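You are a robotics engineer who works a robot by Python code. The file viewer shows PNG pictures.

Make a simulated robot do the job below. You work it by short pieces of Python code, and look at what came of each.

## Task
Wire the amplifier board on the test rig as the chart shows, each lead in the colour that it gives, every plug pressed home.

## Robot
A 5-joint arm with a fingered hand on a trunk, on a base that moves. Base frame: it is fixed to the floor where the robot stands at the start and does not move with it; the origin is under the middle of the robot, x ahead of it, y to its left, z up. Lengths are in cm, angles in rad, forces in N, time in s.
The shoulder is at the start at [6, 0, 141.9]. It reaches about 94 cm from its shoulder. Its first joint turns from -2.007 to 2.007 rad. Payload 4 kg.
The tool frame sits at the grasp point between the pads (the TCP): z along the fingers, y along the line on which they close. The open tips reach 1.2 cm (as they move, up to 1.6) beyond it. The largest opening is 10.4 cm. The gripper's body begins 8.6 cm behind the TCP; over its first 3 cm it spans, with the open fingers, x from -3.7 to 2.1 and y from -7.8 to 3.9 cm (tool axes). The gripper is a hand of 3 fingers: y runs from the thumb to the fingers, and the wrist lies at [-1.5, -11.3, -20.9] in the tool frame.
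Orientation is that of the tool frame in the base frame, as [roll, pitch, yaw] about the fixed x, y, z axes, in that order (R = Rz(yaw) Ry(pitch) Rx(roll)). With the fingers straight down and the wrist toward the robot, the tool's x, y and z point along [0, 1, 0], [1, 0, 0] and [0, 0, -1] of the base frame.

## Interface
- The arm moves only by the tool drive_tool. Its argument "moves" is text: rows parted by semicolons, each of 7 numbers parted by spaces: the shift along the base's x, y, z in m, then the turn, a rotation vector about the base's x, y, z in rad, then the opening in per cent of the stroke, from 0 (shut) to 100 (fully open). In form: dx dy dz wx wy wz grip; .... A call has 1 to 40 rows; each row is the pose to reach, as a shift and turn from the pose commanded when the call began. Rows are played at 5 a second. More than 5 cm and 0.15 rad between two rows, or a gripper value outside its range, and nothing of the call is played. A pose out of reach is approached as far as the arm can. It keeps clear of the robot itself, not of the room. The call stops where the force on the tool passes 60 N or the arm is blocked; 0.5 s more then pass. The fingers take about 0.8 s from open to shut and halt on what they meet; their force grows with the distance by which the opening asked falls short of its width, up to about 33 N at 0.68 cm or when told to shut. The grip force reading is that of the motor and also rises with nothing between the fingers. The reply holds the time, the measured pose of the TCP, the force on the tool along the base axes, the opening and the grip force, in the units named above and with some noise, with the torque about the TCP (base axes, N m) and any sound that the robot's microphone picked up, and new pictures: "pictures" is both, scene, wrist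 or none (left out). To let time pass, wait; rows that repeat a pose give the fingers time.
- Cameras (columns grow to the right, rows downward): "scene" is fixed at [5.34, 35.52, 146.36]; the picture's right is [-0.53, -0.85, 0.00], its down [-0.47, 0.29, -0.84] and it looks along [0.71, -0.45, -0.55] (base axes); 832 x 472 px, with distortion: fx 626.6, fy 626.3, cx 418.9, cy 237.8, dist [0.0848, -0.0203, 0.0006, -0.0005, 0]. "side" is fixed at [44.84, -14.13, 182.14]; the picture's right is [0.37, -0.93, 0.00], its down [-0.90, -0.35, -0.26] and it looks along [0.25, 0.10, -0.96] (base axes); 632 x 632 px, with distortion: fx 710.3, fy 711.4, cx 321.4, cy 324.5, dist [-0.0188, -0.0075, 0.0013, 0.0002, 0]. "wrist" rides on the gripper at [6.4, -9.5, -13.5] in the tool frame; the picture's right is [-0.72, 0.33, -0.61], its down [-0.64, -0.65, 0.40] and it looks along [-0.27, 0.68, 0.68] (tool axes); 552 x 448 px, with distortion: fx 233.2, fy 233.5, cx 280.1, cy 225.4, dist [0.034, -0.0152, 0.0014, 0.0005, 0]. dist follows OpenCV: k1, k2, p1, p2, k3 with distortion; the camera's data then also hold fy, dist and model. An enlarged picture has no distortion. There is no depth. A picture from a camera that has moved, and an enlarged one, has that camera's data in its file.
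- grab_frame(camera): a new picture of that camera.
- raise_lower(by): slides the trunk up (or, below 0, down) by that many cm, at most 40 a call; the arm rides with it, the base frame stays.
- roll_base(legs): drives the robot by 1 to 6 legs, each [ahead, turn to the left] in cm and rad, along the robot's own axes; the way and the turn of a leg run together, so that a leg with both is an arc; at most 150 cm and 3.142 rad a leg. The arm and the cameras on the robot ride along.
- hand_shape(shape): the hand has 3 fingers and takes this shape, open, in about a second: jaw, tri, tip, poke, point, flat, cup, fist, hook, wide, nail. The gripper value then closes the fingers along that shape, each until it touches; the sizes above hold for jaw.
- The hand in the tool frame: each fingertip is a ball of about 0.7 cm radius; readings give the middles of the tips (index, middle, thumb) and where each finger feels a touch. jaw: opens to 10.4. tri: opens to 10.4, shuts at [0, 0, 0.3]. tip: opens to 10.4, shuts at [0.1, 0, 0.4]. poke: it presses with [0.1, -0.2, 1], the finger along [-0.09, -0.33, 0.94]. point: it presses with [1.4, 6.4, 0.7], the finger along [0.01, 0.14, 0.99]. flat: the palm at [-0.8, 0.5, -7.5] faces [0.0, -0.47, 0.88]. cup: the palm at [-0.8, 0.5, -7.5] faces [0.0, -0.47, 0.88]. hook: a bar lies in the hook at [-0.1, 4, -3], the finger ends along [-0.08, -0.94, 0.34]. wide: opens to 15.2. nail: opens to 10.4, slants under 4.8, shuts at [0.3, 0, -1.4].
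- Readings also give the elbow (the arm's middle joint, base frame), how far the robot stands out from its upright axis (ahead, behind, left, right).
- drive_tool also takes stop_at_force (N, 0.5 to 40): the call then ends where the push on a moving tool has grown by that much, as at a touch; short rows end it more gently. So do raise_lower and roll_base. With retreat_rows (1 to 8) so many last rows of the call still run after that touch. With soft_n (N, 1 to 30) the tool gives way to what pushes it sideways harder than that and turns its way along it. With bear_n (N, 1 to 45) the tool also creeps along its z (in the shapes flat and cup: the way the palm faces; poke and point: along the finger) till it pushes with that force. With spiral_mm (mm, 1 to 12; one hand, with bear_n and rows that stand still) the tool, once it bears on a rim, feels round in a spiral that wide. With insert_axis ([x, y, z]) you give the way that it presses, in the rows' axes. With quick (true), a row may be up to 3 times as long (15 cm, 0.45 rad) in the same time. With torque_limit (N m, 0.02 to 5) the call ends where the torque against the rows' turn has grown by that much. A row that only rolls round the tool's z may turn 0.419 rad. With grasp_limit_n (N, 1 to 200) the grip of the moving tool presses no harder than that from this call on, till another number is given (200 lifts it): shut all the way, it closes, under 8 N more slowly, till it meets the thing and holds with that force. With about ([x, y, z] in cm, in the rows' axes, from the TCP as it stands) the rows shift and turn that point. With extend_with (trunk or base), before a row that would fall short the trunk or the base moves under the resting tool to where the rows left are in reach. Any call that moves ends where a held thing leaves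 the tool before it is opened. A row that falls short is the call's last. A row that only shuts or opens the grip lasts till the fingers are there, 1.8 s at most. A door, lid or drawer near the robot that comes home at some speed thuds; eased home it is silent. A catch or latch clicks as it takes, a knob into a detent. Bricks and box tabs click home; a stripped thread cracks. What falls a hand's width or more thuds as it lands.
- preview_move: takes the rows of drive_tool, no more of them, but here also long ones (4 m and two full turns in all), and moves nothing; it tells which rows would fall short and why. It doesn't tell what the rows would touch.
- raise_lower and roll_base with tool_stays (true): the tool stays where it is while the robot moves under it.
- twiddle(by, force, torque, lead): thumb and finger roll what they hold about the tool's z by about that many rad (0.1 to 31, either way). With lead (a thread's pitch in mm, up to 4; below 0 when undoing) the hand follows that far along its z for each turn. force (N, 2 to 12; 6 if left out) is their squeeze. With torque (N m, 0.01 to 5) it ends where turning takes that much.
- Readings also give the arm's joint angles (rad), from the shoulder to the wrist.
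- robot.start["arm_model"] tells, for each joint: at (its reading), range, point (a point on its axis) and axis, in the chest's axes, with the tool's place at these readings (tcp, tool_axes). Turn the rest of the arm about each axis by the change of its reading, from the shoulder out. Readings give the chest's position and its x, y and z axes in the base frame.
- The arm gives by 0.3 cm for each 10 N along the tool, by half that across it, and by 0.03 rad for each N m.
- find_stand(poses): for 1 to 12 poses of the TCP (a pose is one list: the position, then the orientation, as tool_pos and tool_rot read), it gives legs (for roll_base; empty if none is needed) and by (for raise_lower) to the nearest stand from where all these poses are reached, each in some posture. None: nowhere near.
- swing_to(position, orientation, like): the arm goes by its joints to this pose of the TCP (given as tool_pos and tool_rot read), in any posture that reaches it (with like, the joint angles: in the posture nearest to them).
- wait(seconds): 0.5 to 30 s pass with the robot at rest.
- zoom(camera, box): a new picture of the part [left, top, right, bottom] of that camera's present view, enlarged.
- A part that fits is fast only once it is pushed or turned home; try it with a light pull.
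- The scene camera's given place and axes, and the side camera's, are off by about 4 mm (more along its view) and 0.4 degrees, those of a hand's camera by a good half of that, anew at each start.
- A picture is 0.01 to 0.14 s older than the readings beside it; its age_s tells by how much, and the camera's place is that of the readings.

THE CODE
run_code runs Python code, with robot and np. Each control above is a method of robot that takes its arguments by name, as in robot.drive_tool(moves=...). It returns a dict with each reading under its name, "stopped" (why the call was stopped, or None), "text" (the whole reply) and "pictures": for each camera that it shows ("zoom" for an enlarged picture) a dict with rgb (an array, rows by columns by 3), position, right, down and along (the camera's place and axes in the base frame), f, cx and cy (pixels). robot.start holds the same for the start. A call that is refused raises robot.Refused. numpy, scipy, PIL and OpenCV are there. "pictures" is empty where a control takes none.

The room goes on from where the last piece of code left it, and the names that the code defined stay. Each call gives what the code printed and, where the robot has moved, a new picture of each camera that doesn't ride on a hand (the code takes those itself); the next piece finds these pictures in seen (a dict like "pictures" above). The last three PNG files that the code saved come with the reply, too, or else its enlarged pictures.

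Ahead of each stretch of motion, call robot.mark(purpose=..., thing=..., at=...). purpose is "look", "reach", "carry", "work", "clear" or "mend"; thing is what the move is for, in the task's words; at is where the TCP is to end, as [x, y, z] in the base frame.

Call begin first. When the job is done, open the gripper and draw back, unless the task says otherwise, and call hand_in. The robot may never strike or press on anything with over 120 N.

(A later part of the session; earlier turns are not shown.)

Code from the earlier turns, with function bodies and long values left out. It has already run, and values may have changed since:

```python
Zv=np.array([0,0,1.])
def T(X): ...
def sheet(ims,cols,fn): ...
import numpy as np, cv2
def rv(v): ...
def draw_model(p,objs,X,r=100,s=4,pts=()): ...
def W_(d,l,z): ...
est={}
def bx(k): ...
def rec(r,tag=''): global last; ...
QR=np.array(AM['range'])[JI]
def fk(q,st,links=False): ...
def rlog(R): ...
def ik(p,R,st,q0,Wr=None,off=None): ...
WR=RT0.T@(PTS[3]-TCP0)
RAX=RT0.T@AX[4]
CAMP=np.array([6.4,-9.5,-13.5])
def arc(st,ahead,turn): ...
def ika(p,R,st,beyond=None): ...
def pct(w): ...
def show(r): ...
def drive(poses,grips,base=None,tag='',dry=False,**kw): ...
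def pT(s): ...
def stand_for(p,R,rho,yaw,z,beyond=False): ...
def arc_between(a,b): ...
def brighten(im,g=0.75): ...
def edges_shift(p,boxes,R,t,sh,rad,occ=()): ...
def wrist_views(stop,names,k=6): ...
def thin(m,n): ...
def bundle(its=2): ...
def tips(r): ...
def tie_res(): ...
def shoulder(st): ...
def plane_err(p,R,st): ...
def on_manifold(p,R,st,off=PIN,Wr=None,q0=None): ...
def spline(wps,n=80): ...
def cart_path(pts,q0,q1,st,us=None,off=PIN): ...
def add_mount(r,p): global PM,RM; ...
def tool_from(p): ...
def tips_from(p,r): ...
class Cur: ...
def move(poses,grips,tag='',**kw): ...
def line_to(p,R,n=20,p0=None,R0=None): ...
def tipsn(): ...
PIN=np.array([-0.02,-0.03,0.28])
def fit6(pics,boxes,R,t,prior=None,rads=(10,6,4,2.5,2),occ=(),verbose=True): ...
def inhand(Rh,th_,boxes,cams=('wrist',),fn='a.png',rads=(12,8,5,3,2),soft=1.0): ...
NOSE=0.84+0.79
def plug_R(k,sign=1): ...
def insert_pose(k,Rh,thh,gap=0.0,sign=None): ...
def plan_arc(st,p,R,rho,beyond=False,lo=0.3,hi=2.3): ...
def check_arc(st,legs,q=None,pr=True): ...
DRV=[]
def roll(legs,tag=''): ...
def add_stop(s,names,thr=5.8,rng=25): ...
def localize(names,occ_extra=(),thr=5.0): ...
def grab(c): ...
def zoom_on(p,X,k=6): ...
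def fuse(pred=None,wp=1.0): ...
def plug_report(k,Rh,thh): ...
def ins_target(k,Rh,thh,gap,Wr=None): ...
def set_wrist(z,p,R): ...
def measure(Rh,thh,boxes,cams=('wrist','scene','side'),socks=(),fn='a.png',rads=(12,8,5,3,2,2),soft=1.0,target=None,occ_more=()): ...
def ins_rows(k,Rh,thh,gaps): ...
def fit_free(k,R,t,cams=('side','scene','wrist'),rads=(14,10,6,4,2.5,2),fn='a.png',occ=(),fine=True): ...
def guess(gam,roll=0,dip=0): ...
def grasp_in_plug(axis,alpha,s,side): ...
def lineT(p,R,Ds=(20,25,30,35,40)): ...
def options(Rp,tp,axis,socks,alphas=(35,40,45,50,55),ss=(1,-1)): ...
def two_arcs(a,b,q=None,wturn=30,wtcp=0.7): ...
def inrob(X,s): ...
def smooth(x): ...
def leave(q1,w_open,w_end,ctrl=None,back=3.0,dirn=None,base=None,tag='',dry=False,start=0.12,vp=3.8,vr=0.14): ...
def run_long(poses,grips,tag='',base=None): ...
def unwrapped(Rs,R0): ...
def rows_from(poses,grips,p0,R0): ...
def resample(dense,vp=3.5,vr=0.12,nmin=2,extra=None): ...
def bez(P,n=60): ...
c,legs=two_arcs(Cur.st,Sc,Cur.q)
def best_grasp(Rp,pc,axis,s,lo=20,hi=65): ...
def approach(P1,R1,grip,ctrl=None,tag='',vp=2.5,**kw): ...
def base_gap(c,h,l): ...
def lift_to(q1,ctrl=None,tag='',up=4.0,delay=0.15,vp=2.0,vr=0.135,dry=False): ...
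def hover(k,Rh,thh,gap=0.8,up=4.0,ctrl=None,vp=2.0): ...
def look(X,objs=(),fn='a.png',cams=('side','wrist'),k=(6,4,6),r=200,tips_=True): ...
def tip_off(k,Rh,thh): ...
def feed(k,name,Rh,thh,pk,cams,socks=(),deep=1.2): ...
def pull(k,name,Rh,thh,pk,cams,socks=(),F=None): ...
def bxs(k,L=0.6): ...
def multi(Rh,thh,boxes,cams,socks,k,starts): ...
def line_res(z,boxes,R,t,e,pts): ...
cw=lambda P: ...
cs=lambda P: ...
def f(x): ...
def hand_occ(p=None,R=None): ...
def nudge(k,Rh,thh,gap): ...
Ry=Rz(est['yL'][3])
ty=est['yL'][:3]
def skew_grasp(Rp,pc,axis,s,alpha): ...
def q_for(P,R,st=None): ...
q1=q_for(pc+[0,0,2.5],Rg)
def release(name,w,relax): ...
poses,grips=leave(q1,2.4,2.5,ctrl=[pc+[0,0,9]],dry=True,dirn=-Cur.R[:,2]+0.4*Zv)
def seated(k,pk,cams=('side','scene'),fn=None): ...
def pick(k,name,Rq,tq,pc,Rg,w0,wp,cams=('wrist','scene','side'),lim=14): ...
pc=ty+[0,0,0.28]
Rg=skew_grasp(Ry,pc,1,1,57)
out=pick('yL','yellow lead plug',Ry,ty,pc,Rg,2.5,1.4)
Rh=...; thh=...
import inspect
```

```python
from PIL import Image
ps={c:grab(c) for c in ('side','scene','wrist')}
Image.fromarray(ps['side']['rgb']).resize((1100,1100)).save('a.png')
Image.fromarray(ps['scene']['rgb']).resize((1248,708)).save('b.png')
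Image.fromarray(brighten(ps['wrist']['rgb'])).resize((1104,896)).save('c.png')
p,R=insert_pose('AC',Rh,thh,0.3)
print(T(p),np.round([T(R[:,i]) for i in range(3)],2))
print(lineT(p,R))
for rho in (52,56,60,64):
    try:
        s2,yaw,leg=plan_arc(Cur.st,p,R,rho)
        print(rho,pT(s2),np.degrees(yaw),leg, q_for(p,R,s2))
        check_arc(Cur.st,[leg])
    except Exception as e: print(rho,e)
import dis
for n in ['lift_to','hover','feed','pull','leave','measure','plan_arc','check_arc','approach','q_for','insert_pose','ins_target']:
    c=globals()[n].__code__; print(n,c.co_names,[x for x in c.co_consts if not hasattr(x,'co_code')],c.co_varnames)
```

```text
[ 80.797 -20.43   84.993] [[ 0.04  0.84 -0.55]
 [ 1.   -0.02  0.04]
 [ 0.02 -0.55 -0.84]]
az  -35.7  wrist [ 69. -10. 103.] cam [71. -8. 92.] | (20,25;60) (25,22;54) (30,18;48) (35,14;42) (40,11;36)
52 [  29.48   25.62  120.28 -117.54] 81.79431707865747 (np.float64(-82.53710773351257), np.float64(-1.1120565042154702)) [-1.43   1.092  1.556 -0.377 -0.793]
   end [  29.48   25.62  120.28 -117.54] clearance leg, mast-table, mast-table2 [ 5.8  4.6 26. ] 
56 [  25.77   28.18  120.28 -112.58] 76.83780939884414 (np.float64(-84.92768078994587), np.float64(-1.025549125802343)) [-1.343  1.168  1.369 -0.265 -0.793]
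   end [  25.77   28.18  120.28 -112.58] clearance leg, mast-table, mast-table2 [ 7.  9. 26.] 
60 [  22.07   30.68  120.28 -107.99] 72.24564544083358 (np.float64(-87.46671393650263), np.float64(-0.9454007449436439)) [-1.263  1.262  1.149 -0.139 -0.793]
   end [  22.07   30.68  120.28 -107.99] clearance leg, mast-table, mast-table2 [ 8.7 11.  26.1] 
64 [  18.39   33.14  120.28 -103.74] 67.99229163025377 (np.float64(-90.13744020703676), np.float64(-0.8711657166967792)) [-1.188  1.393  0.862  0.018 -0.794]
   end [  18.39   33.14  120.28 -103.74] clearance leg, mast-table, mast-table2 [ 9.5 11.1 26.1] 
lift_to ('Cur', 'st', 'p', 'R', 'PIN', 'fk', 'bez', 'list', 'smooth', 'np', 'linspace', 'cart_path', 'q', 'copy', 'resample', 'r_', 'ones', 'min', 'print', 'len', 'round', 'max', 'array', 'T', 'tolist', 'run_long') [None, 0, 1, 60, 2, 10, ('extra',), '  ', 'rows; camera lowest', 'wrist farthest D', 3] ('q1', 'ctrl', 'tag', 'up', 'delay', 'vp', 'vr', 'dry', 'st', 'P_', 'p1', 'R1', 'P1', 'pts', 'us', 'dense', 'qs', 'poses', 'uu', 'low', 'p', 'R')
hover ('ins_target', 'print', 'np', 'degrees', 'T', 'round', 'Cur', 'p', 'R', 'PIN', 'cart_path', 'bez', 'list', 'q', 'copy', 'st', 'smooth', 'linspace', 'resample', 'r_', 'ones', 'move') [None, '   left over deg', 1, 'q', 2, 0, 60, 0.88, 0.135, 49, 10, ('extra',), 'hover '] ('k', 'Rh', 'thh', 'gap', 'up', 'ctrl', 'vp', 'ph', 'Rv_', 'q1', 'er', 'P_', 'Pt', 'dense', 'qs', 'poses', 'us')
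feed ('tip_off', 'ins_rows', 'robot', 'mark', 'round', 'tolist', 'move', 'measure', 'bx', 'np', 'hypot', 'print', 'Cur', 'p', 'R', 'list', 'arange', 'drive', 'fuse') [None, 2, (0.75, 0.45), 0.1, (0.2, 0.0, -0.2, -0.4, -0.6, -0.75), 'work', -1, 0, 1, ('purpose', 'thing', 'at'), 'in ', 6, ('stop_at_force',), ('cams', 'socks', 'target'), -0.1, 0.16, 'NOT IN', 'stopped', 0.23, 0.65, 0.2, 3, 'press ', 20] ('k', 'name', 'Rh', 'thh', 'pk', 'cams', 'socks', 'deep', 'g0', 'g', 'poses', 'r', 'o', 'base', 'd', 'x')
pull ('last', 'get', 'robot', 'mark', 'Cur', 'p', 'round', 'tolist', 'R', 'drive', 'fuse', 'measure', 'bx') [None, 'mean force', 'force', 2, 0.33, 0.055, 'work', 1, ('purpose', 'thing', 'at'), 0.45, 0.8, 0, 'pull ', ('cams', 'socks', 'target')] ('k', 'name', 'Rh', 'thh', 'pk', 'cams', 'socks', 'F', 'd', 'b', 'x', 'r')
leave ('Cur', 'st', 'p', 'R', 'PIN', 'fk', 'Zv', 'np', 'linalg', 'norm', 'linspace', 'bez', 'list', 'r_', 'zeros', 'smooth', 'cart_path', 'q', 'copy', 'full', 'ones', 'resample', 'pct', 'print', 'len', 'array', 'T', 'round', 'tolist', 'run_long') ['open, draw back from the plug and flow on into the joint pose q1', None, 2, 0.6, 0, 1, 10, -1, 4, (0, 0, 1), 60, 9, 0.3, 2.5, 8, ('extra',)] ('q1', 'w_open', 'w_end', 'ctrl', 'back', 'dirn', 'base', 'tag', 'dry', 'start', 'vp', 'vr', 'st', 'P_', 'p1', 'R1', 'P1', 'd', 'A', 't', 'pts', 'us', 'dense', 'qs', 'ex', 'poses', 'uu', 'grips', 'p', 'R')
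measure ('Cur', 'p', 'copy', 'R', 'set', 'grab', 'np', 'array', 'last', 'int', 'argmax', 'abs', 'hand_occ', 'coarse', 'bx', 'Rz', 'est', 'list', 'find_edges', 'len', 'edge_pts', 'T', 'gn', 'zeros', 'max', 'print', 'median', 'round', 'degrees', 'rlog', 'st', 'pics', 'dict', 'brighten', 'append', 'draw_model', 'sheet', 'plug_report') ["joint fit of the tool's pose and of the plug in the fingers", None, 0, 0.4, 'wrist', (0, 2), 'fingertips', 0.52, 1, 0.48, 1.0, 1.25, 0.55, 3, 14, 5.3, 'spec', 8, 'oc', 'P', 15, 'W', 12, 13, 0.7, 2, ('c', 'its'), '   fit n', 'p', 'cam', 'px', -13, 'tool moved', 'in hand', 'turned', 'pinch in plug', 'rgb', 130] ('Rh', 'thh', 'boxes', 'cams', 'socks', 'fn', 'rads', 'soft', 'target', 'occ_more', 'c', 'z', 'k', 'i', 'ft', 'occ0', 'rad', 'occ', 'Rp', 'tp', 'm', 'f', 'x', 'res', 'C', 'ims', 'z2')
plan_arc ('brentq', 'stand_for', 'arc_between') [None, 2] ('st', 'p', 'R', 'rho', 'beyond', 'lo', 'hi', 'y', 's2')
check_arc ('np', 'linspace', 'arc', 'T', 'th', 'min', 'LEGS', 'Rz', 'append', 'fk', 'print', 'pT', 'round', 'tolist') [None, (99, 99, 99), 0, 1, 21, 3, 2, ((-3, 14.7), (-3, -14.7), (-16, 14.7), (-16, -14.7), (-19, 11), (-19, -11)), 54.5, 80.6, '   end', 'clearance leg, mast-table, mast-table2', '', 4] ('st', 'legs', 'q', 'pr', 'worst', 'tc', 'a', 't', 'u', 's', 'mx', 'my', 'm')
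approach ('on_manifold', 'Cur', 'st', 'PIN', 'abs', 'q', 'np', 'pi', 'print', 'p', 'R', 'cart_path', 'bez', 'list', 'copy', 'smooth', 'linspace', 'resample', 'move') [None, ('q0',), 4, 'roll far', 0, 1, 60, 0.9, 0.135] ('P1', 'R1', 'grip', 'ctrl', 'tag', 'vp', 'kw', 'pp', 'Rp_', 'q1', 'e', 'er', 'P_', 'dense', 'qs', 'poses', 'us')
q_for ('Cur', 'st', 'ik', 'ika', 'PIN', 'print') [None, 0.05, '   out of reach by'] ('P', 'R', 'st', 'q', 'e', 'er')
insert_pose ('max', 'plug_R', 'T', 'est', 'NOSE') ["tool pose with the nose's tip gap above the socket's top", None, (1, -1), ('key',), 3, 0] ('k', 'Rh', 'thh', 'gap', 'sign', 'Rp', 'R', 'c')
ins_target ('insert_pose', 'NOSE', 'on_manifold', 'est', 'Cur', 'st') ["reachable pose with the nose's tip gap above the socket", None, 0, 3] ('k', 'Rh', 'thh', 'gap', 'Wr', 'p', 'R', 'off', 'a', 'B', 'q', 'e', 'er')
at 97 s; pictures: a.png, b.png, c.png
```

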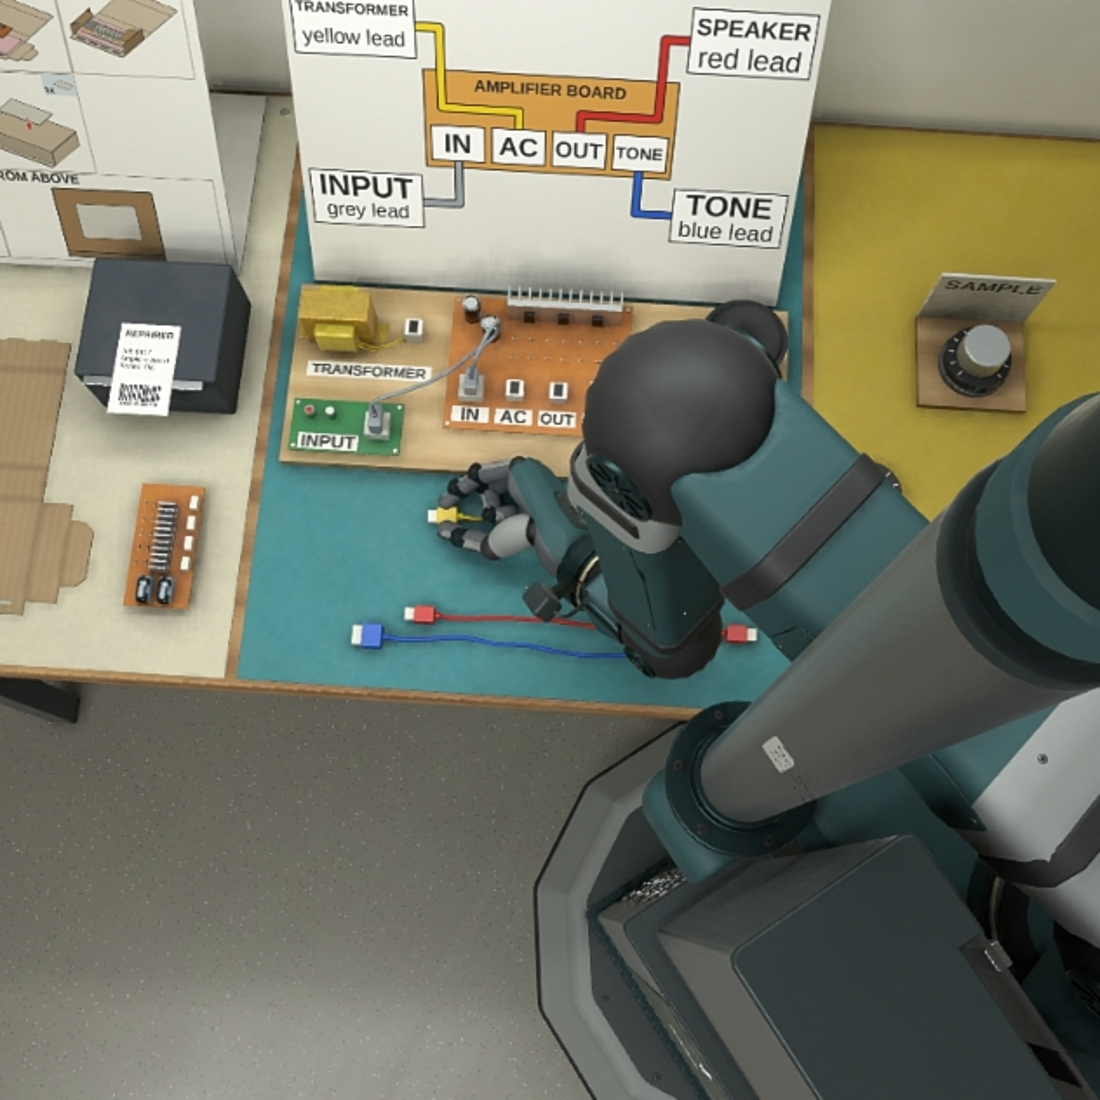

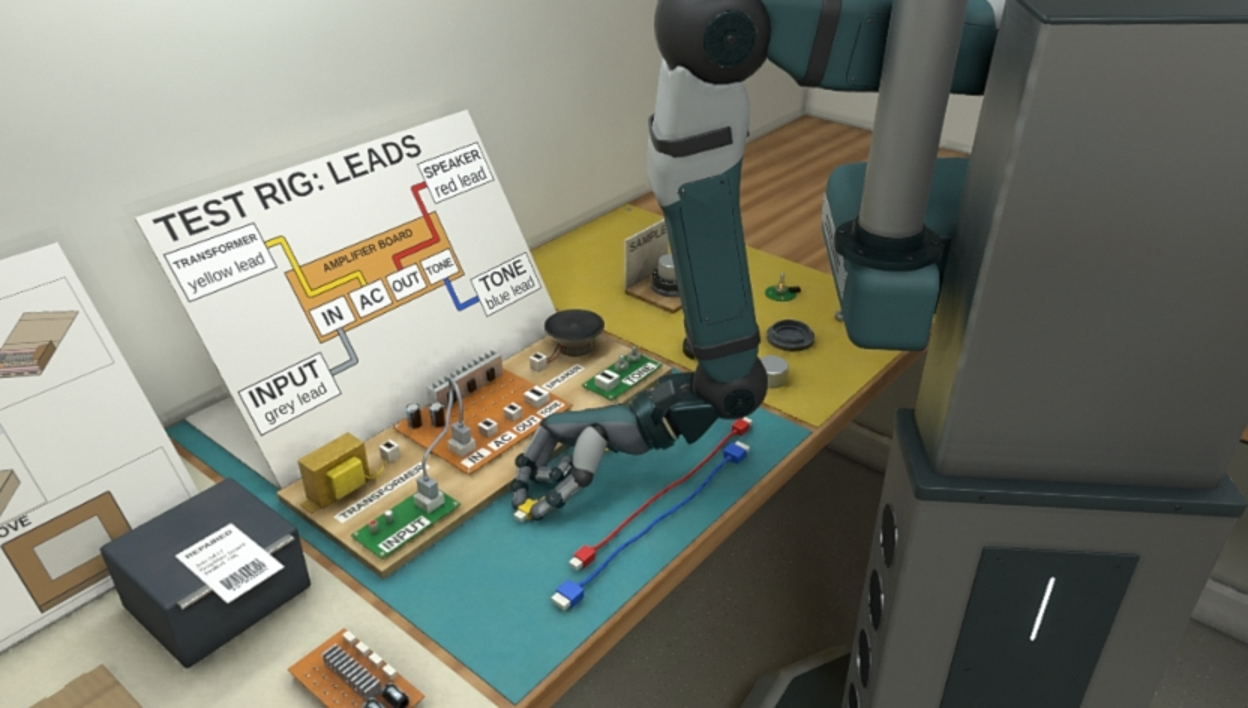

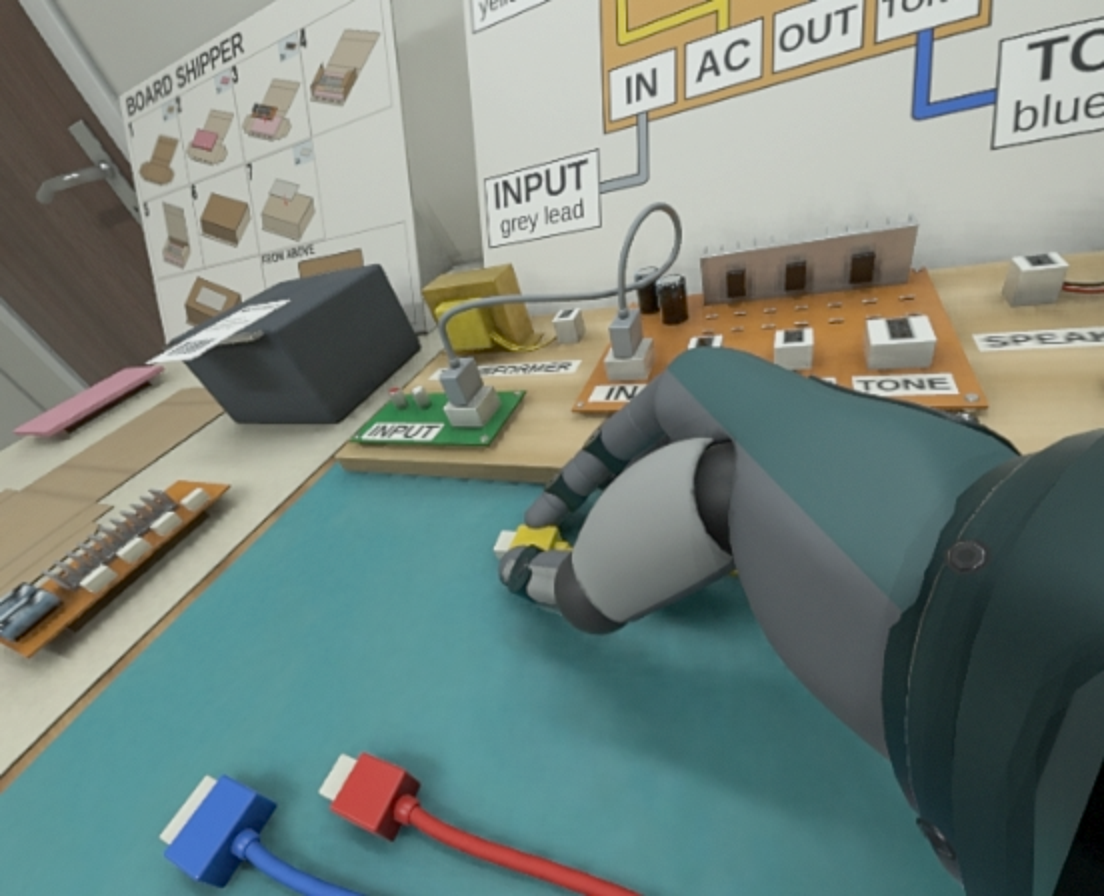

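```python
print([(pT(a),np.round(l,2).tolist()) for a,l,_,_ in DRV])
print('RAX',RAX,'PIN',PIN)
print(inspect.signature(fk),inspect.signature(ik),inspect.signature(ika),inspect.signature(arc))
p_,R_=fk(Cur.q,Cur.st); print(T(p_),T(Cur.p))
pI,RI=insert_pose('AC',Rh,thh,0.3)
Rp0=Cur.R@Rh
def twist(Rp,R0):
    a,b=R0[:,0],Rp[:,0]; c=np.cross(a,b); s=np.linalg.norm(c)
    S=rv(c/max(s,1e-9)*np.arctan2(s,a@b)); y=S@R0[:,1]
    return np.degrees(np.arctan2(np.cross(y,Rp[:,1])@b,y@Rp[:,1]))
def tcp_path(st,legs,q,n=6):
    out=[]
    for a,t in legs:
        for u in np.linspace(0,1,n)[(1 if out else 0):]:
            s=arc(st,a*u,t*u); out.append(T(fk(q,s)[0]))
        st=arc(st,a,t)
    return np.array(out),st
print(ika(W_(72,-22,91),Cur.R,Cur.st) if False else '')
c=ika.__code__; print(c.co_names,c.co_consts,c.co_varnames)
c=ik.__code__; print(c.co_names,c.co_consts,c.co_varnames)
c=two_arcs.__code__; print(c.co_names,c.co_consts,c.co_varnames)
c=stand_for.__code__; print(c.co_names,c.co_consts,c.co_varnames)
```

```text
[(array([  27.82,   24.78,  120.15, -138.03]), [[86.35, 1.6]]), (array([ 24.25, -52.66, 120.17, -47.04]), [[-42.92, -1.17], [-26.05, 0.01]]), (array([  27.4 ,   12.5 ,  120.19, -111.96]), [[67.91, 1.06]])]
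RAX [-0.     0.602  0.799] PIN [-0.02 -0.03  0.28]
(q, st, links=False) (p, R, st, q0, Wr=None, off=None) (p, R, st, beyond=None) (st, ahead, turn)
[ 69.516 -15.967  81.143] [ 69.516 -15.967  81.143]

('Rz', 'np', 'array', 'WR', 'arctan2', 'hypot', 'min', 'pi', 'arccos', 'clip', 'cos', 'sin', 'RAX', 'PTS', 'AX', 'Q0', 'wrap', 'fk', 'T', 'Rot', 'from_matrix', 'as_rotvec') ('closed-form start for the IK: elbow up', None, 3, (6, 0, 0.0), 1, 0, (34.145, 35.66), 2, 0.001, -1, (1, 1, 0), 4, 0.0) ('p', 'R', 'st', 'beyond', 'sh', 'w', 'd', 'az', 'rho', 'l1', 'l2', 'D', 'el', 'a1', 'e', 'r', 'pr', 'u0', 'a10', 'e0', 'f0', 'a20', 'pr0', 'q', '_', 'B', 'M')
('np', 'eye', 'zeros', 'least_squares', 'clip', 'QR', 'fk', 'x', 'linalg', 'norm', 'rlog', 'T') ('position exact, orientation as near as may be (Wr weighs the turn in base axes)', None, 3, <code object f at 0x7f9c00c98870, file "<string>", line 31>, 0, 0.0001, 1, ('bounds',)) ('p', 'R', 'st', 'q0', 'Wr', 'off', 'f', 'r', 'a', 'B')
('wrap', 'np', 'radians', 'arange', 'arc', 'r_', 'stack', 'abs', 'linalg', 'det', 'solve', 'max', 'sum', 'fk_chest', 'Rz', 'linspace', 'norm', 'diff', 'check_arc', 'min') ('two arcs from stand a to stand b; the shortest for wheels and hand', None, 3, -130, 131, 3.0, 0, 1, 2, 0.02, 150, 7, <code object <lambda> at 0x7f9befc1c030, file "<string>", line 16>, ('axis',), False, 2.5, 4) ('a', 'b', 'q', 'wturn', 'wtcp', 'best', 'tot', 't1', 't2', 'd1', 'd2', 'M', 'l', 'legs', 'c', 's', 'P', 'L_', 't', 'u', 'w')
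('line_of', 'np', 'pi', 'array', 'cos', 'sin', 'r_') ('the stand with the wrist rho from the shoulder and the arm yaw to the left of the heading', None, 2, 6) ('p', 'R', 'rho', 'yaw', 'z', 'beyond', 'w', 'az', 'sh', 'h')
at 97 s; pictures: none, as the robot has not moved
```

```python
from scipy.optimize import least_squares
def q_at(P,el,q5,st,q0=None):
    """joints for the pinch at P, the roll axis el deg below level, roll q5"""
    def f(x):
        p,R=fk(np.r_[x,q5],st); return np.r_[p+R@PIN-P,30*((R@RAX)[2]+np.sin(np.radians(el)))]
    r=least_squares(f,(Cur.q if q0 is None else q0)[:4]); return np.r_[r.x,q5]
print('elev now',np.degrees(np.arcsin(-(Cur.R@RAX)[2])),'at insertion',np.degrees(np.arcsin(-(RI@RAX)[2])))
res=[]
for P in [(70,-20),(72,-22),(74,-22),(72,-18),(74,-26)]:
  q=q_at(W_(P[0],P[1],91),50,0.2,Cur.st)
  for rho in (52,55,58):
    for yaw in (80,88,96,104):
        s2=stand_for(pI,RI,rho,np.radians(yaw),Cur.st[2])
        o=two_arcs(Cur.st,s2,q)
        if o is None: continue
        c,legs=o; tp,_=tcp_path(Cur.st,legs,q)
        dmax=np.hypot(tp[:,0]-69.5,tp[:,1]+42.1).max()
        res.append((c,P,rho,yaw,np.round(legs,2).tolist(),tp[[0,3,5,8,10],:2].round(0).tolist(),round(dmax,1),np.round(check_arc(Cur.st,legs,None,False),1).tolist() if True else 0))
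res.sort(key=lambda r:r[0])
for r in res[:14]: print(r)
```

```text
elev now 25.629384612989305 at insertion 40.17602933201236
Traceback (most recent call last):
  File "code73", line 18, in <module>
    res.append((c,P,rho,yaw,np.round(legs,2).tolist(),tp[[0,3,5,8,10],:2].round(0).tolist(),round(dmax,1),np.round(check_arc(Cur.st,legs,None,False),1).tolist() if True else 0))
                                                                                                          ~~~~~~~~^^^^^^^^^^^^^^^^^^^^^^^^^^^^^^^^^^^^^
ValueError: setting an array element with a sequence. The requested array has an inhomogeneous shape after 1 dimensions. The detected shape was (2,) + inhomogeneous part.
at 97 s; pictures: none, as the robot has not moved
```

```python
print(check_arc(Cur.st,legs,None,False))
res=[]
for P in [(70,-20),(72,-22),(74,-22),(72,-18),(74,-26)]:
  q=q_at(W_(P[0],P[1],91),50,0.2,Cur.st)
  for rho in (52,55,58):
    for yaw in (80,88,96,104):
        s2=stand_for(pI,RI,rho,np.radians(yaw),Cur.st[2])
        o=two_arcs(Cur.st,s2,q)
        if o is None: continue
        c,legs=o; tp,_=tcp_path(Cur.st,legs,q)
        dmax=np.hypot(tp[:,0]-69.5,tp[:,1]+42.1).max()
        ck=[x for x in check_arc(Cur.st,legs,None,False) if np.shape(x)==(3,)]
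        res.append((round(c),P,rho,yaw,np.round(legs,2).tolist(),tp[[0,3,5,8,10],:2].round(0).astype(int).tolist(),float(round(dmax,1)),np.round(ck,1).tolist()))
res.sort(key=lambda r:r[0])
for r in res[:16]: print(r)
```

```text
(array([ 20.089,  33.419, 120.283,  -1.711]), [np.float64(5.3862660333462635), np.float64(4.9936724673710415), np.float64(22.21861150269678)])
(135, (74, -22), 52, 80, [[-7.24, -0.12], [-74.99, -0.96]], [[74, -22], [74, -21], [74, -21], [71, -5], [74, 6]], 48.3, [[5.4, 5.0, 22.2]])
(135, (72, -18), 52, 80, [[-7.24, -0.12], [-74.99, -0.96]], [[72, -18], [72, -17], [72, -17], [72, 0], [77, 10]], 52.3, [[5.4, 5.0, 22.2]])
(136, (72, -22), 52, 80, [[-7.24, -0.12], [-74.99, -0.96]], [[72, -22], [72, -21], [72, -21], [69, -3], [73, 8]], 50.0, [[5.4, 5.0, 22.2]])
(137, (70, -20), 52, 80, [[-7.24, -0.12], [-74.99, -0.96]], [[70, -20], [70, -19], [70, -18], [69, 0], [74, 10]], 52.8, [[5.4, 5.0, 22.2]])
(137, (74, -26), 52, 80, [[-7.24, -0.12], [-74.99, -0.96]], [[74, -26], [73, -25], [73, -25], [68, -8], [71, 4]], 46.2, [[5.4, 5.0, 22.2]])
(138, (72, -18), 55, 80, [[-77.16, -0.96], [-7.11, -0.12]], [[72, -18], [70, -1], [73, 11], [74, 11], [75, 11]], 53.7, [[6.7, 7.4, 25.7]])
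(139, (74, -22), 55, 80, [[-77.16, -0.96], [-7.11, -0.12]], [[74, -22], [69, -5], [71, 7], [72, 7], [72, 8]], 49.9, [[6.7, 7.4, 25.7]])
(139, (74, -22), 55, 88, [[-55.16, -0.65], [-29.63, -0.57]], [[74, -22], [69, -9], [68, 0], [69, 1], [70, 1]], 43.3, [[6.8, 5.8, 24.5]])
(140, (70, -20), 55, 80, [[-77.16, -0.96], [-7.11, -0.12]], [[70, -20], [67, -1], [71, 11], [71, 12], [72, 12]], 54.3, [[6.7, 7.4, 25.7]])
(140, (72, -22), 55, 80, [[-77.16, -0.96], [-7.11, -0.12]], [[72, -22], [67, -4], [70, 8], [71, 9], [71, 9]], 51.6, [[6.7, 7.4, 25.7]])
(140, (72, -18), 55, 88, [[-51.57, -0.59], [-33.33, -0.63]], [[72, -18], [68, -5], [68, 4], [71, 4], [73, 4]], 46.7, [[6.8, 5.8, 24.4]])
(140, (74, -26), 55, 80, [[-77.16, -0.96], [-7.11, -0.12]], [[74, -26], [67, -8], [68, 4], [68, 5], [68, 6]], 48.0, [[6.7, 7.4, 25.7]])
(141, (72, -22), 55, 88, [[-58.73, -0.7], [-25.94, -0.52]], [[72, -22], [67, -8], [67, 3], [68, 3], [69, 3]], 45.2, [[6.8, 5.8, 24.7]])
(141, (74, -26), 55, 88, [[-58.73, -0.7], [-25.94, -0.52]], [[74, -26], [67, -12], [66, -2], [66, -1], [66, 0]], 42.1, [[6.8, 5.8, 24.7]])
(142, (70, -20), 55, 88, [[-55.16, -0.65], [-29.63, -0.57]], [[70, -20], [66, -6], [66, 4], [68, 5], [70, 6]], 47.8, [[6.8, 5.8, 24.5]])
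(142, (74, -22), 58, 80, [[-70.64, -0.8], [-15.56, -0.28]], [[74, -22], [68, -5], [68, 8], [69, 9], [70, 9]], 51.6, [[7.8, 9.9, 25.3]])
at 97 s; pictures: none, as the robot has not moved
```

```python
def q_vert(P,q5,st):
    def f(x):
        p,R=fk(np.r_[x,q5],st); return np.r_[p+R@PIN-P,30*(R@RAX)[:2]]
    r=least_squares(f,[Cur.q[0],1.0,1.5,0.0]); return np.r_[r.x,q5],r.cost
print(QR)
def desc(Rp):
    a=T(Rp[:,0]); return 'bearing %.0f dip %.0f twist %.0f'%(np.degrees(np.arctan2(a[1],a[0])),-np.degrees(np.arcsin(a[2])),twist(Rp,Rp0))
for q5 in (1.3,1.1,0.8,0.5):
    q,c=q_vert(W_(64.5,-14.5,89),q5,Cur.st); p,R=fk(q,Cur.st)
    print(q5,q.round(2),round(c,4),desc(R@Rh),'wrist',T(p+R@WR).round(0),'cam',T(p+R@CAMP).round(0))
    s2,yaw,leg=plan_arc(Cur.st,pI,RI,55)
    qq=q
    for u in (0.25,0.5,0.75,1):
        s=arc(Cur.st,leg[0]*u,leg[1]*u); qq,e,er=ik(p,R,s,qq); print('    ',u,qq.round(2),np.round(e,2),np.degrees(np.linalg.norm(er)).round(1))
print(pT(s2),leg,q_for(pI,RI,s2),desc(RI@Rh))
```

```text
[[-1.955  1.955]
 [-0.314  2.705]
 [ 0.035  2.566]
 [-2.007  2.007]
 [-3.002  3.002]]
1.3 [-1.89  0.82  1.76  0.56  1.3 ] 0.0 bearing 115 dip 40 twist 48 wrist [ 67. -17. 113.] cam [ 67.  -9. 106.]
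     0.25 [-1.71  0.76  1.9   0.49  0.86] 0.0 0.0
     0.5 [-1.52  0.77  1.87  0.5   0.4 ] 0.0 0.0
     0.75 [-1.35  0.85  1.69  0.6  -0.03] 0.0 0.0
     1 [-1.25  1.01  1.35  0.78 -0.39] 0.0 0.0
1.1 [-1.89  0.83  1.73  0.58  1.1 ] 0.0 bearing 126 dip 40 twist 43 wrist [ 68. -17. 113.] cam [ 66.  -8. 106.]
     0.25 [-1.72  0.77  1.87  0.5   0.67] 0.0 0.0
     0.5 [-1.53  0.78  1.85  0.51  0.21] 0.0 0.0
     0.75 [-1.37  0.85  1.68  0.61 -0.21] 0.0 0.0
     1 [-1.26  1.01  1.35  0.78 -0.58] 0.0 0.0
0.8 [-1.9   0.85  1.68  0.61  0.8 ] 0.0 bearing 144 dip 40 twist 36 wrist [ 68. -15. 113.] cam [ 64.  -8. 106.]
     0.25 [-1.74  0.79  1.83  0.52  0.38] 0.0 0.0
     0.5 [-1.55  0.79  1.83  0.52 -0.07] 0.0 0.0
     0.75 [-1.39  0.85  1.68  0.61 -0.49] 0.0 0.0
     1 [-1.28  1.    1.38  0.77 -0.86] 0.0 0.0
0.5 [-1.91  0.87  1.64  0.63  0.5 ] 0.0 bearing 161 dip 40 twist 28 wrist [ 68. -14. 113.] cam [ 62.  -8. 106.]
     0.25 [-1.76  0.8   1.8   0.54  0.09] 0.0 0.0
     0.5 [-1.58  0.79  1.82  0.53 -0.36] 0.0 0.0
     0.75 [-1.41  0.85  1.69  0.6  -0.78] 0.0 0.0
     1 [-1.3   0.98  1.41  0.75 -1.16] 0.0 0.0
[  26.69   27.55  120.28 -113.79] (np.float64(-84.31541351218952), np.float64(-1.0465627103658397)) [-1.364  1.147  1.419 -0.294 -0.793] bearing -66 dip 90 twist 5
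at 97 s; pictures: none, as the robot has not moved
```

```python
q1,_=q_vert(W_(64.3,-14.7,89),1.1,Cur.st)
p1,R1=fk(q1,Cur.st)
lift_to(q1,dry=True,up=3.5)
robot.mark(purpose='carry',thing='yellow lead',at=p1.round(1).tolist())
lift_to(q1,tag='lift yL',up=3.5)
Rh,thh=measure(Rh,thh,bxs('yL',0.79) if False else bx('yL'),cams=('wrist','scene','side'))
print(Cur.q,np.degrees(np.arccos(-(Cur.R@RAX)[2])))
```

```text
13 rows; camera lowest 94.0 wrist farthest D 67.9
[[70.0, -16.0, 81.0], [69.0, -16.0, 84.0], [67.0, -15.0, 86.0], [66.0, -15.0, 88.0], [64.0, -15.0, 89.0]]
   13 rows; camera lowest 94.0 wrist farthest D 67.9
13 rows; preview: would fall short: row 9, 10, 11, 12, 13 (row 9: the arm would meet the robot's body; short by 0.5 cm and 0.105 rad; the last pose is in reach with the trunk moved by 5.0 cm; with extend_with the robot looks for a place from which the rows are in reach)
   fit n [('wrist', 66), ('scene', 132), ('side', 115)] [] px 0.25 tool moved [ 0.   -0.    0.01] in hand [-0.35  0.    0.4 ] turned [-0.1 -0.  -0. ] pinch in plug [ 0.03 -0.04  0.44]
[-1.799  1.271  2.073 -1.325  1.196] 64.3633598822383
at 97 s; pictures: scene, side, a.png
```

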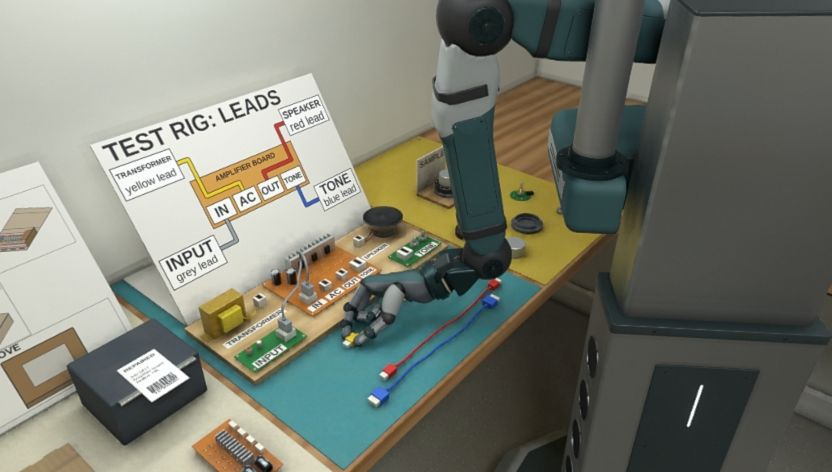

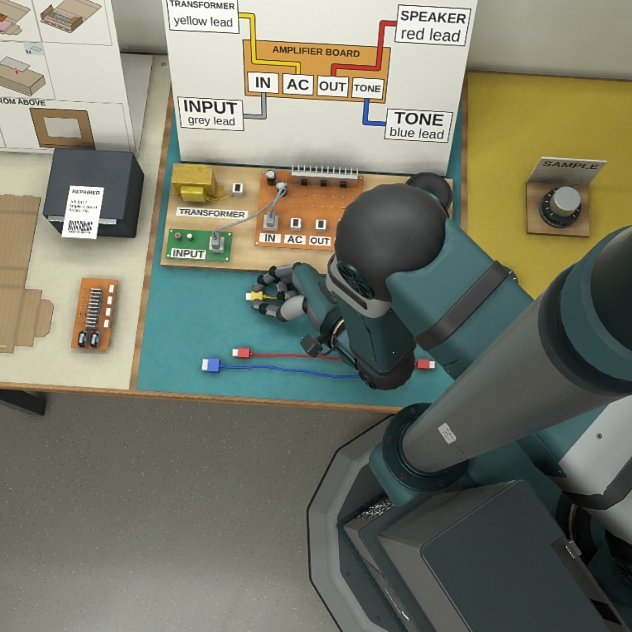

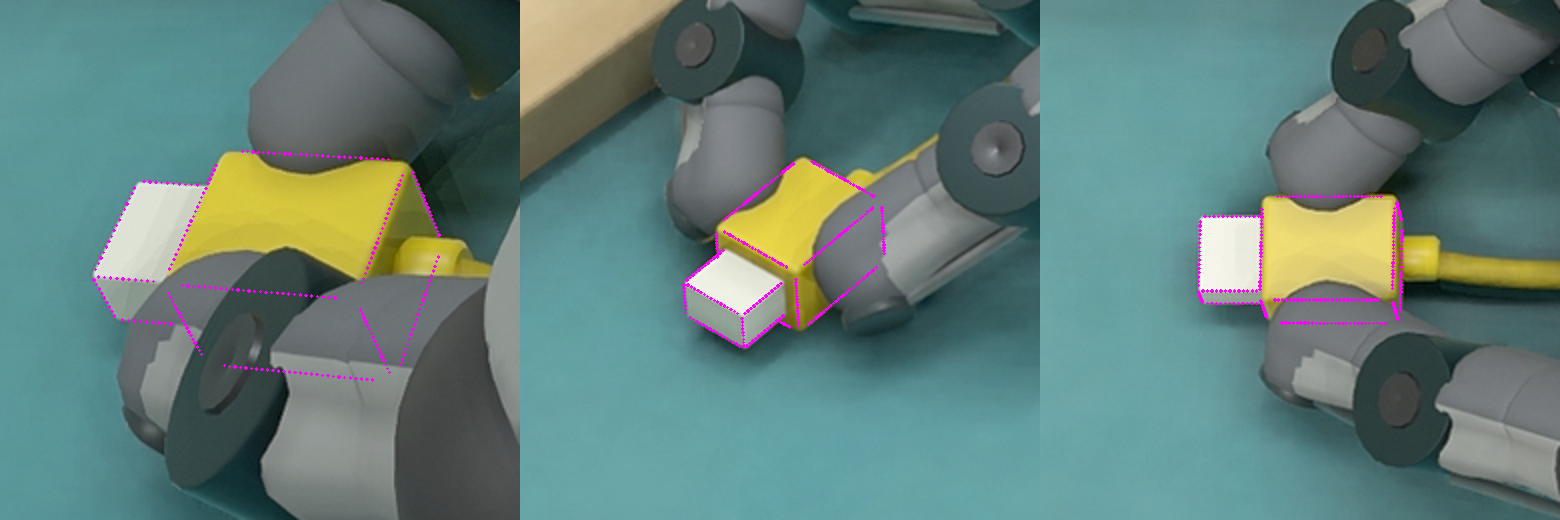

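```python
def prev_pose(p,R,g=0):
    d=(p-Cur.p)/100; w=rlog(R@Cur.R.T)
    r=robot.preview_move(moves=' '.join('%.4f'%x for x in np.r_[d,w])+' %d'%g)
    return r['text']
print(last['text'][:1500])
for P in [(64.3,-14.7,89),(64.3,-14.7,86),(66,-14,87),(68,-14,87),(66,-18,87),(70,-18,88)]:
    q,_=q_vert(W_(*P),1.1,Cur.st); p,R=fk(q,Cur.st)
    print(P,q.round(2),prev_pose(p,R)[:230])
```

```text
t: 97.2
tool_pos: [71.07, 5.83, 80.9]
tool_rot: [3.137, -0.996, 1.907]
force: [-0.3, -0.3, 0.1]
mean force: [0.1, 0.19, 0.09]
torque: [0.01, 0.0, 0.02]
width: 1.71
gripper_force: 13.9
shape: tip
fingertips: [[0.05, 1.21, 0.24], [-0.96, -0.28, -5.81], [0.02, -1.24, 0.13]]
touch: [[0.18, 0.72, 0.23], -, [0.11, -0.73, 0.19]]
joint angles: [-1.799, 1.271, 0.0, 2.073, 0.0, -1.325, 1.196]
elbow: [67.56, -12.1, 126.55]
joints allow a turn about the tool's z of: [0.0, 0.0]
trunk travel left (down, up): [-71.5, 27.5]
robot x, y, heading: [49.79, -39.34, -0.626]
stands out: [28.6, 28.6, 51.6, 32.6]
chest position: [49.85, -39.25, 120.2]
chest axes: [[0.8086, -0.5883, 0.0], [0.5883, 0.8086, -0.0003], [0.0001, 0.0002, 1.0]]
(64.3, -14.7, 89) [-1.89  0.83  1.74  0.57  1.1 ] would fall short: row 1 (row 1: the arm would meet the robot's body; short by 3.3 cm and 0.384 rad; the last pose is in reach with the trunk moved by 5.0 cm; with extend_with the robot looks for a place from which the rows are in 
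(64.3, -14.7, 86) [-1.89  0.9   1.72  0.52  1.1 ] every row is in reach
fingertips at the last pose, as now bent (base frame): [[66.8, 5.9, 85.1], [69.4, 5.3, 90.9], [65.0, 5.5, 86.7]]
(66, -14, 87) [-1.87  0.9   1.67  0.57  1.1 ] every row is in reach
fingertips at the last pose, as now bent (base frame): [[68.2, 7.0, 86.1], [70.8, 6.4, 91.9], [66.4, 6.7, 87.7]]
(68, -14, 87) [-1.84  0.92  1.62  0.6   1.1 ] every row is in reach
fingertips at the last pose, as now bent (base frame): [[70.1, 7.6, 86.1], [72.7, 6.9, 91.9], [68.3, 7.3, 87.7]]
(66, -18, 87) [-1.82  0.84  1.8   0.5   1.1 ] every row is in reach
fingertips at the last pose, as now bent (base frame): [[69.4, 3.2, 86.1], [72.0, 2.4, 91.9], [67.6, 2.9, 87.7]]
(70, -18, 88) [-1.76  0.86  1.72  0.57  1.1 ] every row is in reach
fingertips at the last pose, as now bent (base frame): [[73.2, 4.3, 87.1], [75.7, 3.4, 92.9], [71.5, 4.2, 88.7]]
at 97 s; pictures: scene, side
```

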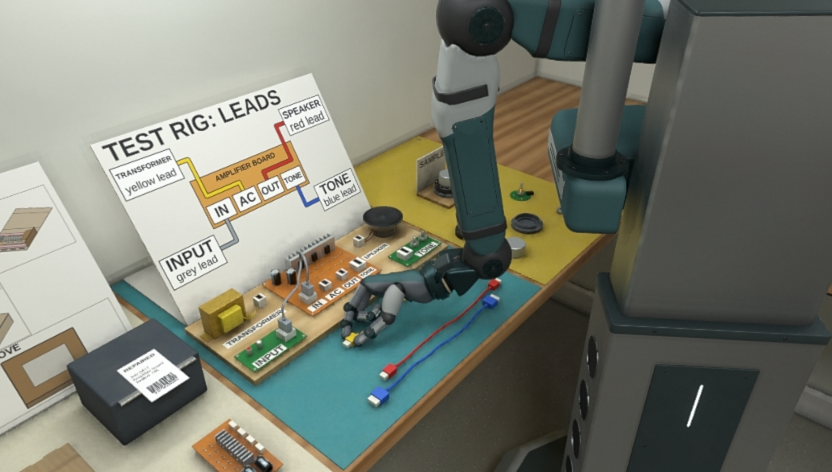

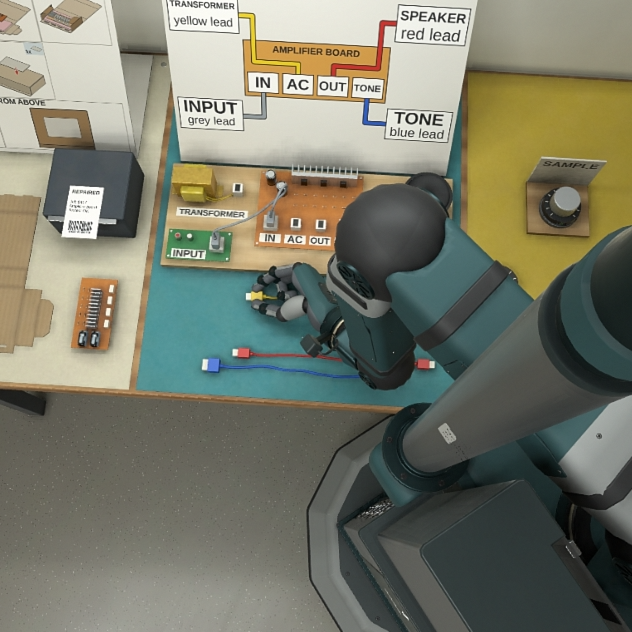

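```python
q1,_=q_vert(W_(65,-13.8,86.3),1.1,Cur.st)
p1,R1=fk(q1,Cur.st)
robot.mark(purpose='carry',thing='yellow lead',at=p1.round(1).tolist())
lift_to(q1,tag='lift yL',up=3.0)
Rh,thh=measure(Rh,thh,bx('yL'),cams=('wrist','scene','side'))
print(Cur.q,np.degrees(np.arccos(-(Cur.R@RAX)[2])))
```

```text
13 rows; camera lowest 94.0 wrist farthest D 68.6
t 100.2 stopped None TCP(D,L,z) [ 65.29 -13.85  86.39] F [ 0.3 -0.3  0.2] tq [-0.01, -0.03, -0.01] w 1.68 gf 14.2 q [-1.892  0.911  1.672  0.56   1.101] stand [ 35.4  -52.57 120.17] -53.88
    fingertips: [[0.05, 1.21, 0.24], [-0.96, -0.28, -5.81], [0.12, -1.17, 0.17]]
    touch: [[0.11, 0.83, 0.32], -, [0.13, -0.57, 0.19]]
    joints allow a turn about the tool's z of: [0.0, 0.0]
    off aim [ 0.09  0.   -0.1 ] [-0.03  0.05 -0.04]
   fit n [('wrist', 49), ('scene', 109), ('side', 70)] [] px 0.21 tool moved [-0.02  0.05  0.03] in hand [-0.37  0.04  0.49] turned [1.1 2.5 1.9] pinch in plug [ 0.04 -0.01  0.54]
[-1.892  0.911  1.672  0.56   1.101] 0.061194451740791606
at 102 s; pictures: scene, side, a.png
```

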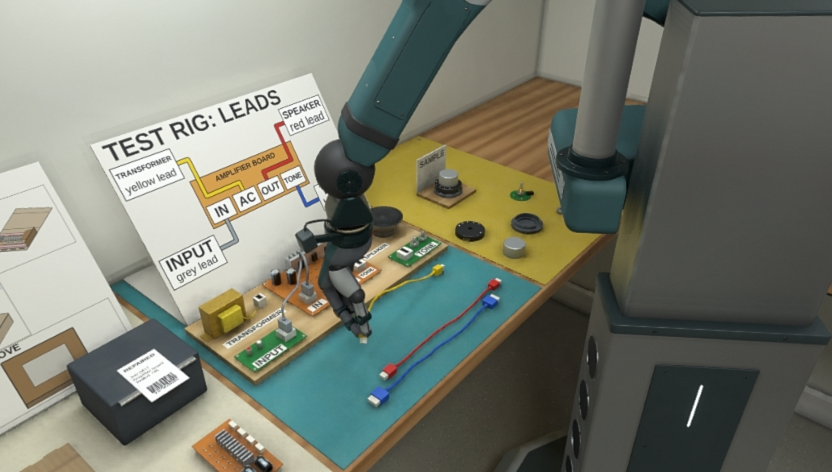

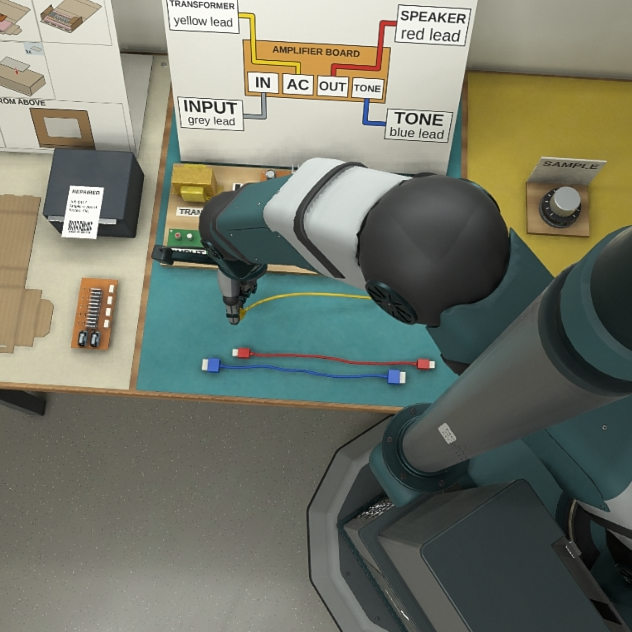

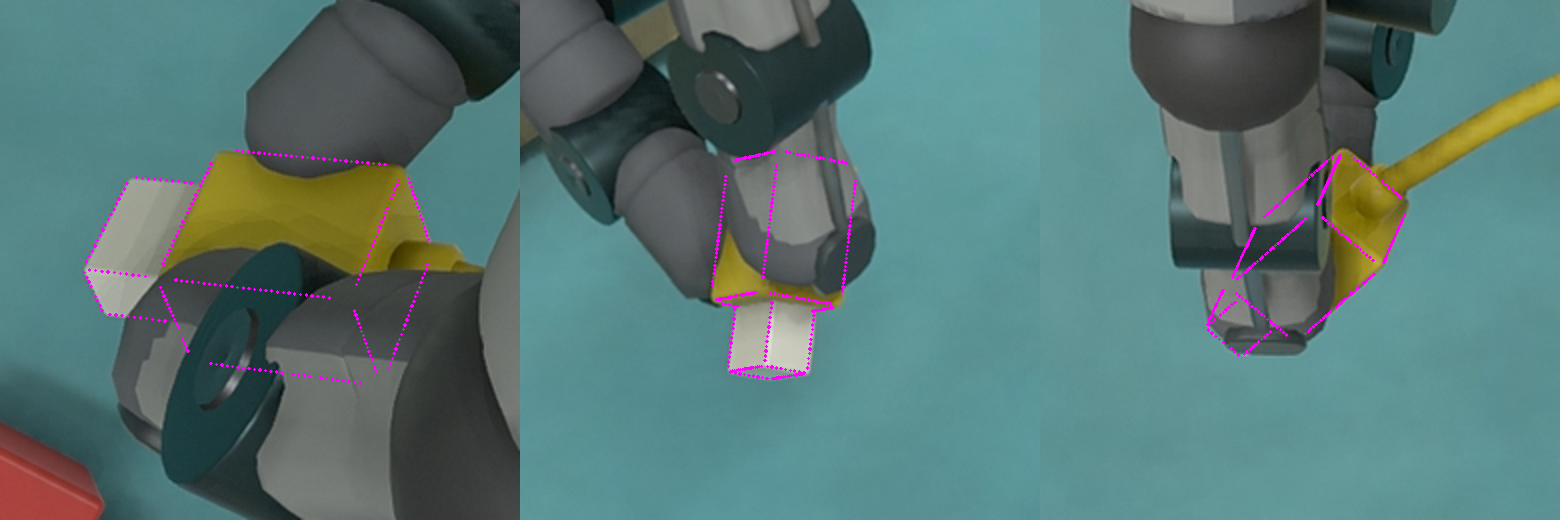

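```python
import time
for i in range(3):
    Rh,thh=measure(Rh,thh,bx('yL'),cams=('wrist','scene','side'))
r=grab('wrist'); print(last['t'] if 't' in last else '')
R_=Rh; 
ft=np.array(last['fingertips'],float)
print([ (Rh.T@(f-thh)).round(2) for f in ft[[0,2]]])
```

```text
fit n [('wrist', 48), ('scene', 113), ('side', 71)] [] px 0.22 tool moved [ 0.01 -0.    0.01] in hand [-0.38  0.06  0.52] turned [-0.2 -0.  -0.1] pinch in plug [0.02 0.   0.56]
   fit n [('wrist', 48), ('scene', 111), ('side', 70)] [] px 0.22 tool moved [-0.01  0.01  0.02] in hand [-0.38  0.06  0.52] turned [ 0.3 -0.1  0.3] pinch in plug [0.02 0.01 0.56]
   fit n [('wrist', 48), ('scene', 114), ('side', 75)] [] px 0.23 tool moved [ 0.   -0.    0.01] in hand [-0.39  0.07  0.53] turned [-0.1  0.2 -0.3] pinch in plug [0.01 0.01 0.57]
100.2
[array([-0.02, -1.13,  0.55]), array([0.05, 1.25, 0.6 ])]
at 102 s; pictures: a.png
```

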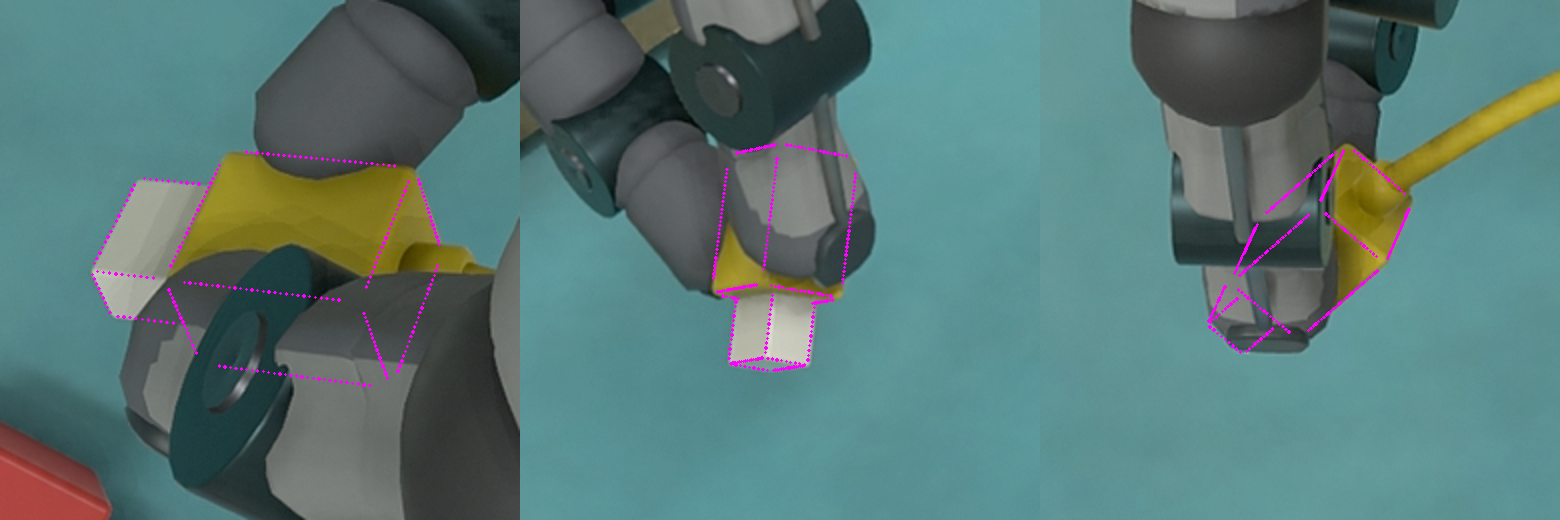

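```python
r=rec(robot.wait(seconds=1.5),'wait'); show(r); fuse()
Rh,thh=measure(Rh,thh,bx('yL'),cams=('wrist','scene','side'))
ft=np.array(last['fingertips'],float)
print([ (Rh.T@(f-thh)).round(2) for f in ft[[0,2]]])
```

```text
t 103.3 stopped None TCP(D,L,z) [ 65.31 -13.89  86.39] F [1.4 0.1 0.7] tq [-0.03, -0.02, 0.0] w 1.44 gf 14.2 q [-1.89   0.911  1.674  0.559  1.101] stand [ 35.46 -52.55 120.21] -53.77
    mean force: [0.15, 0.09, -0.26]
    fingertips: [[0.14, 1.16, 0.31], [-0.96, -0.28, -5.81], [0.06, -1.27, 0.26]]
    touch: [[0.09, 0.64, 0.3], -, [-0.03, -0.65, 0.31]]
   fit n [('wrist', 57), ('scene', 105), ('side', 66)] [] px 0.24 tool moved [-0.03  0.04  0.04] in hand [-0.38 -0.02  0.54] turned [-0.6 -0.5 -0.6] pinch in plug [ 0.08 -0.01  0.54]
[array([ 0.08, -1.18,  0.57]), array([0.07, 1.26, 0.51])]
at 103 s; pictures: scene, side, a.png
```

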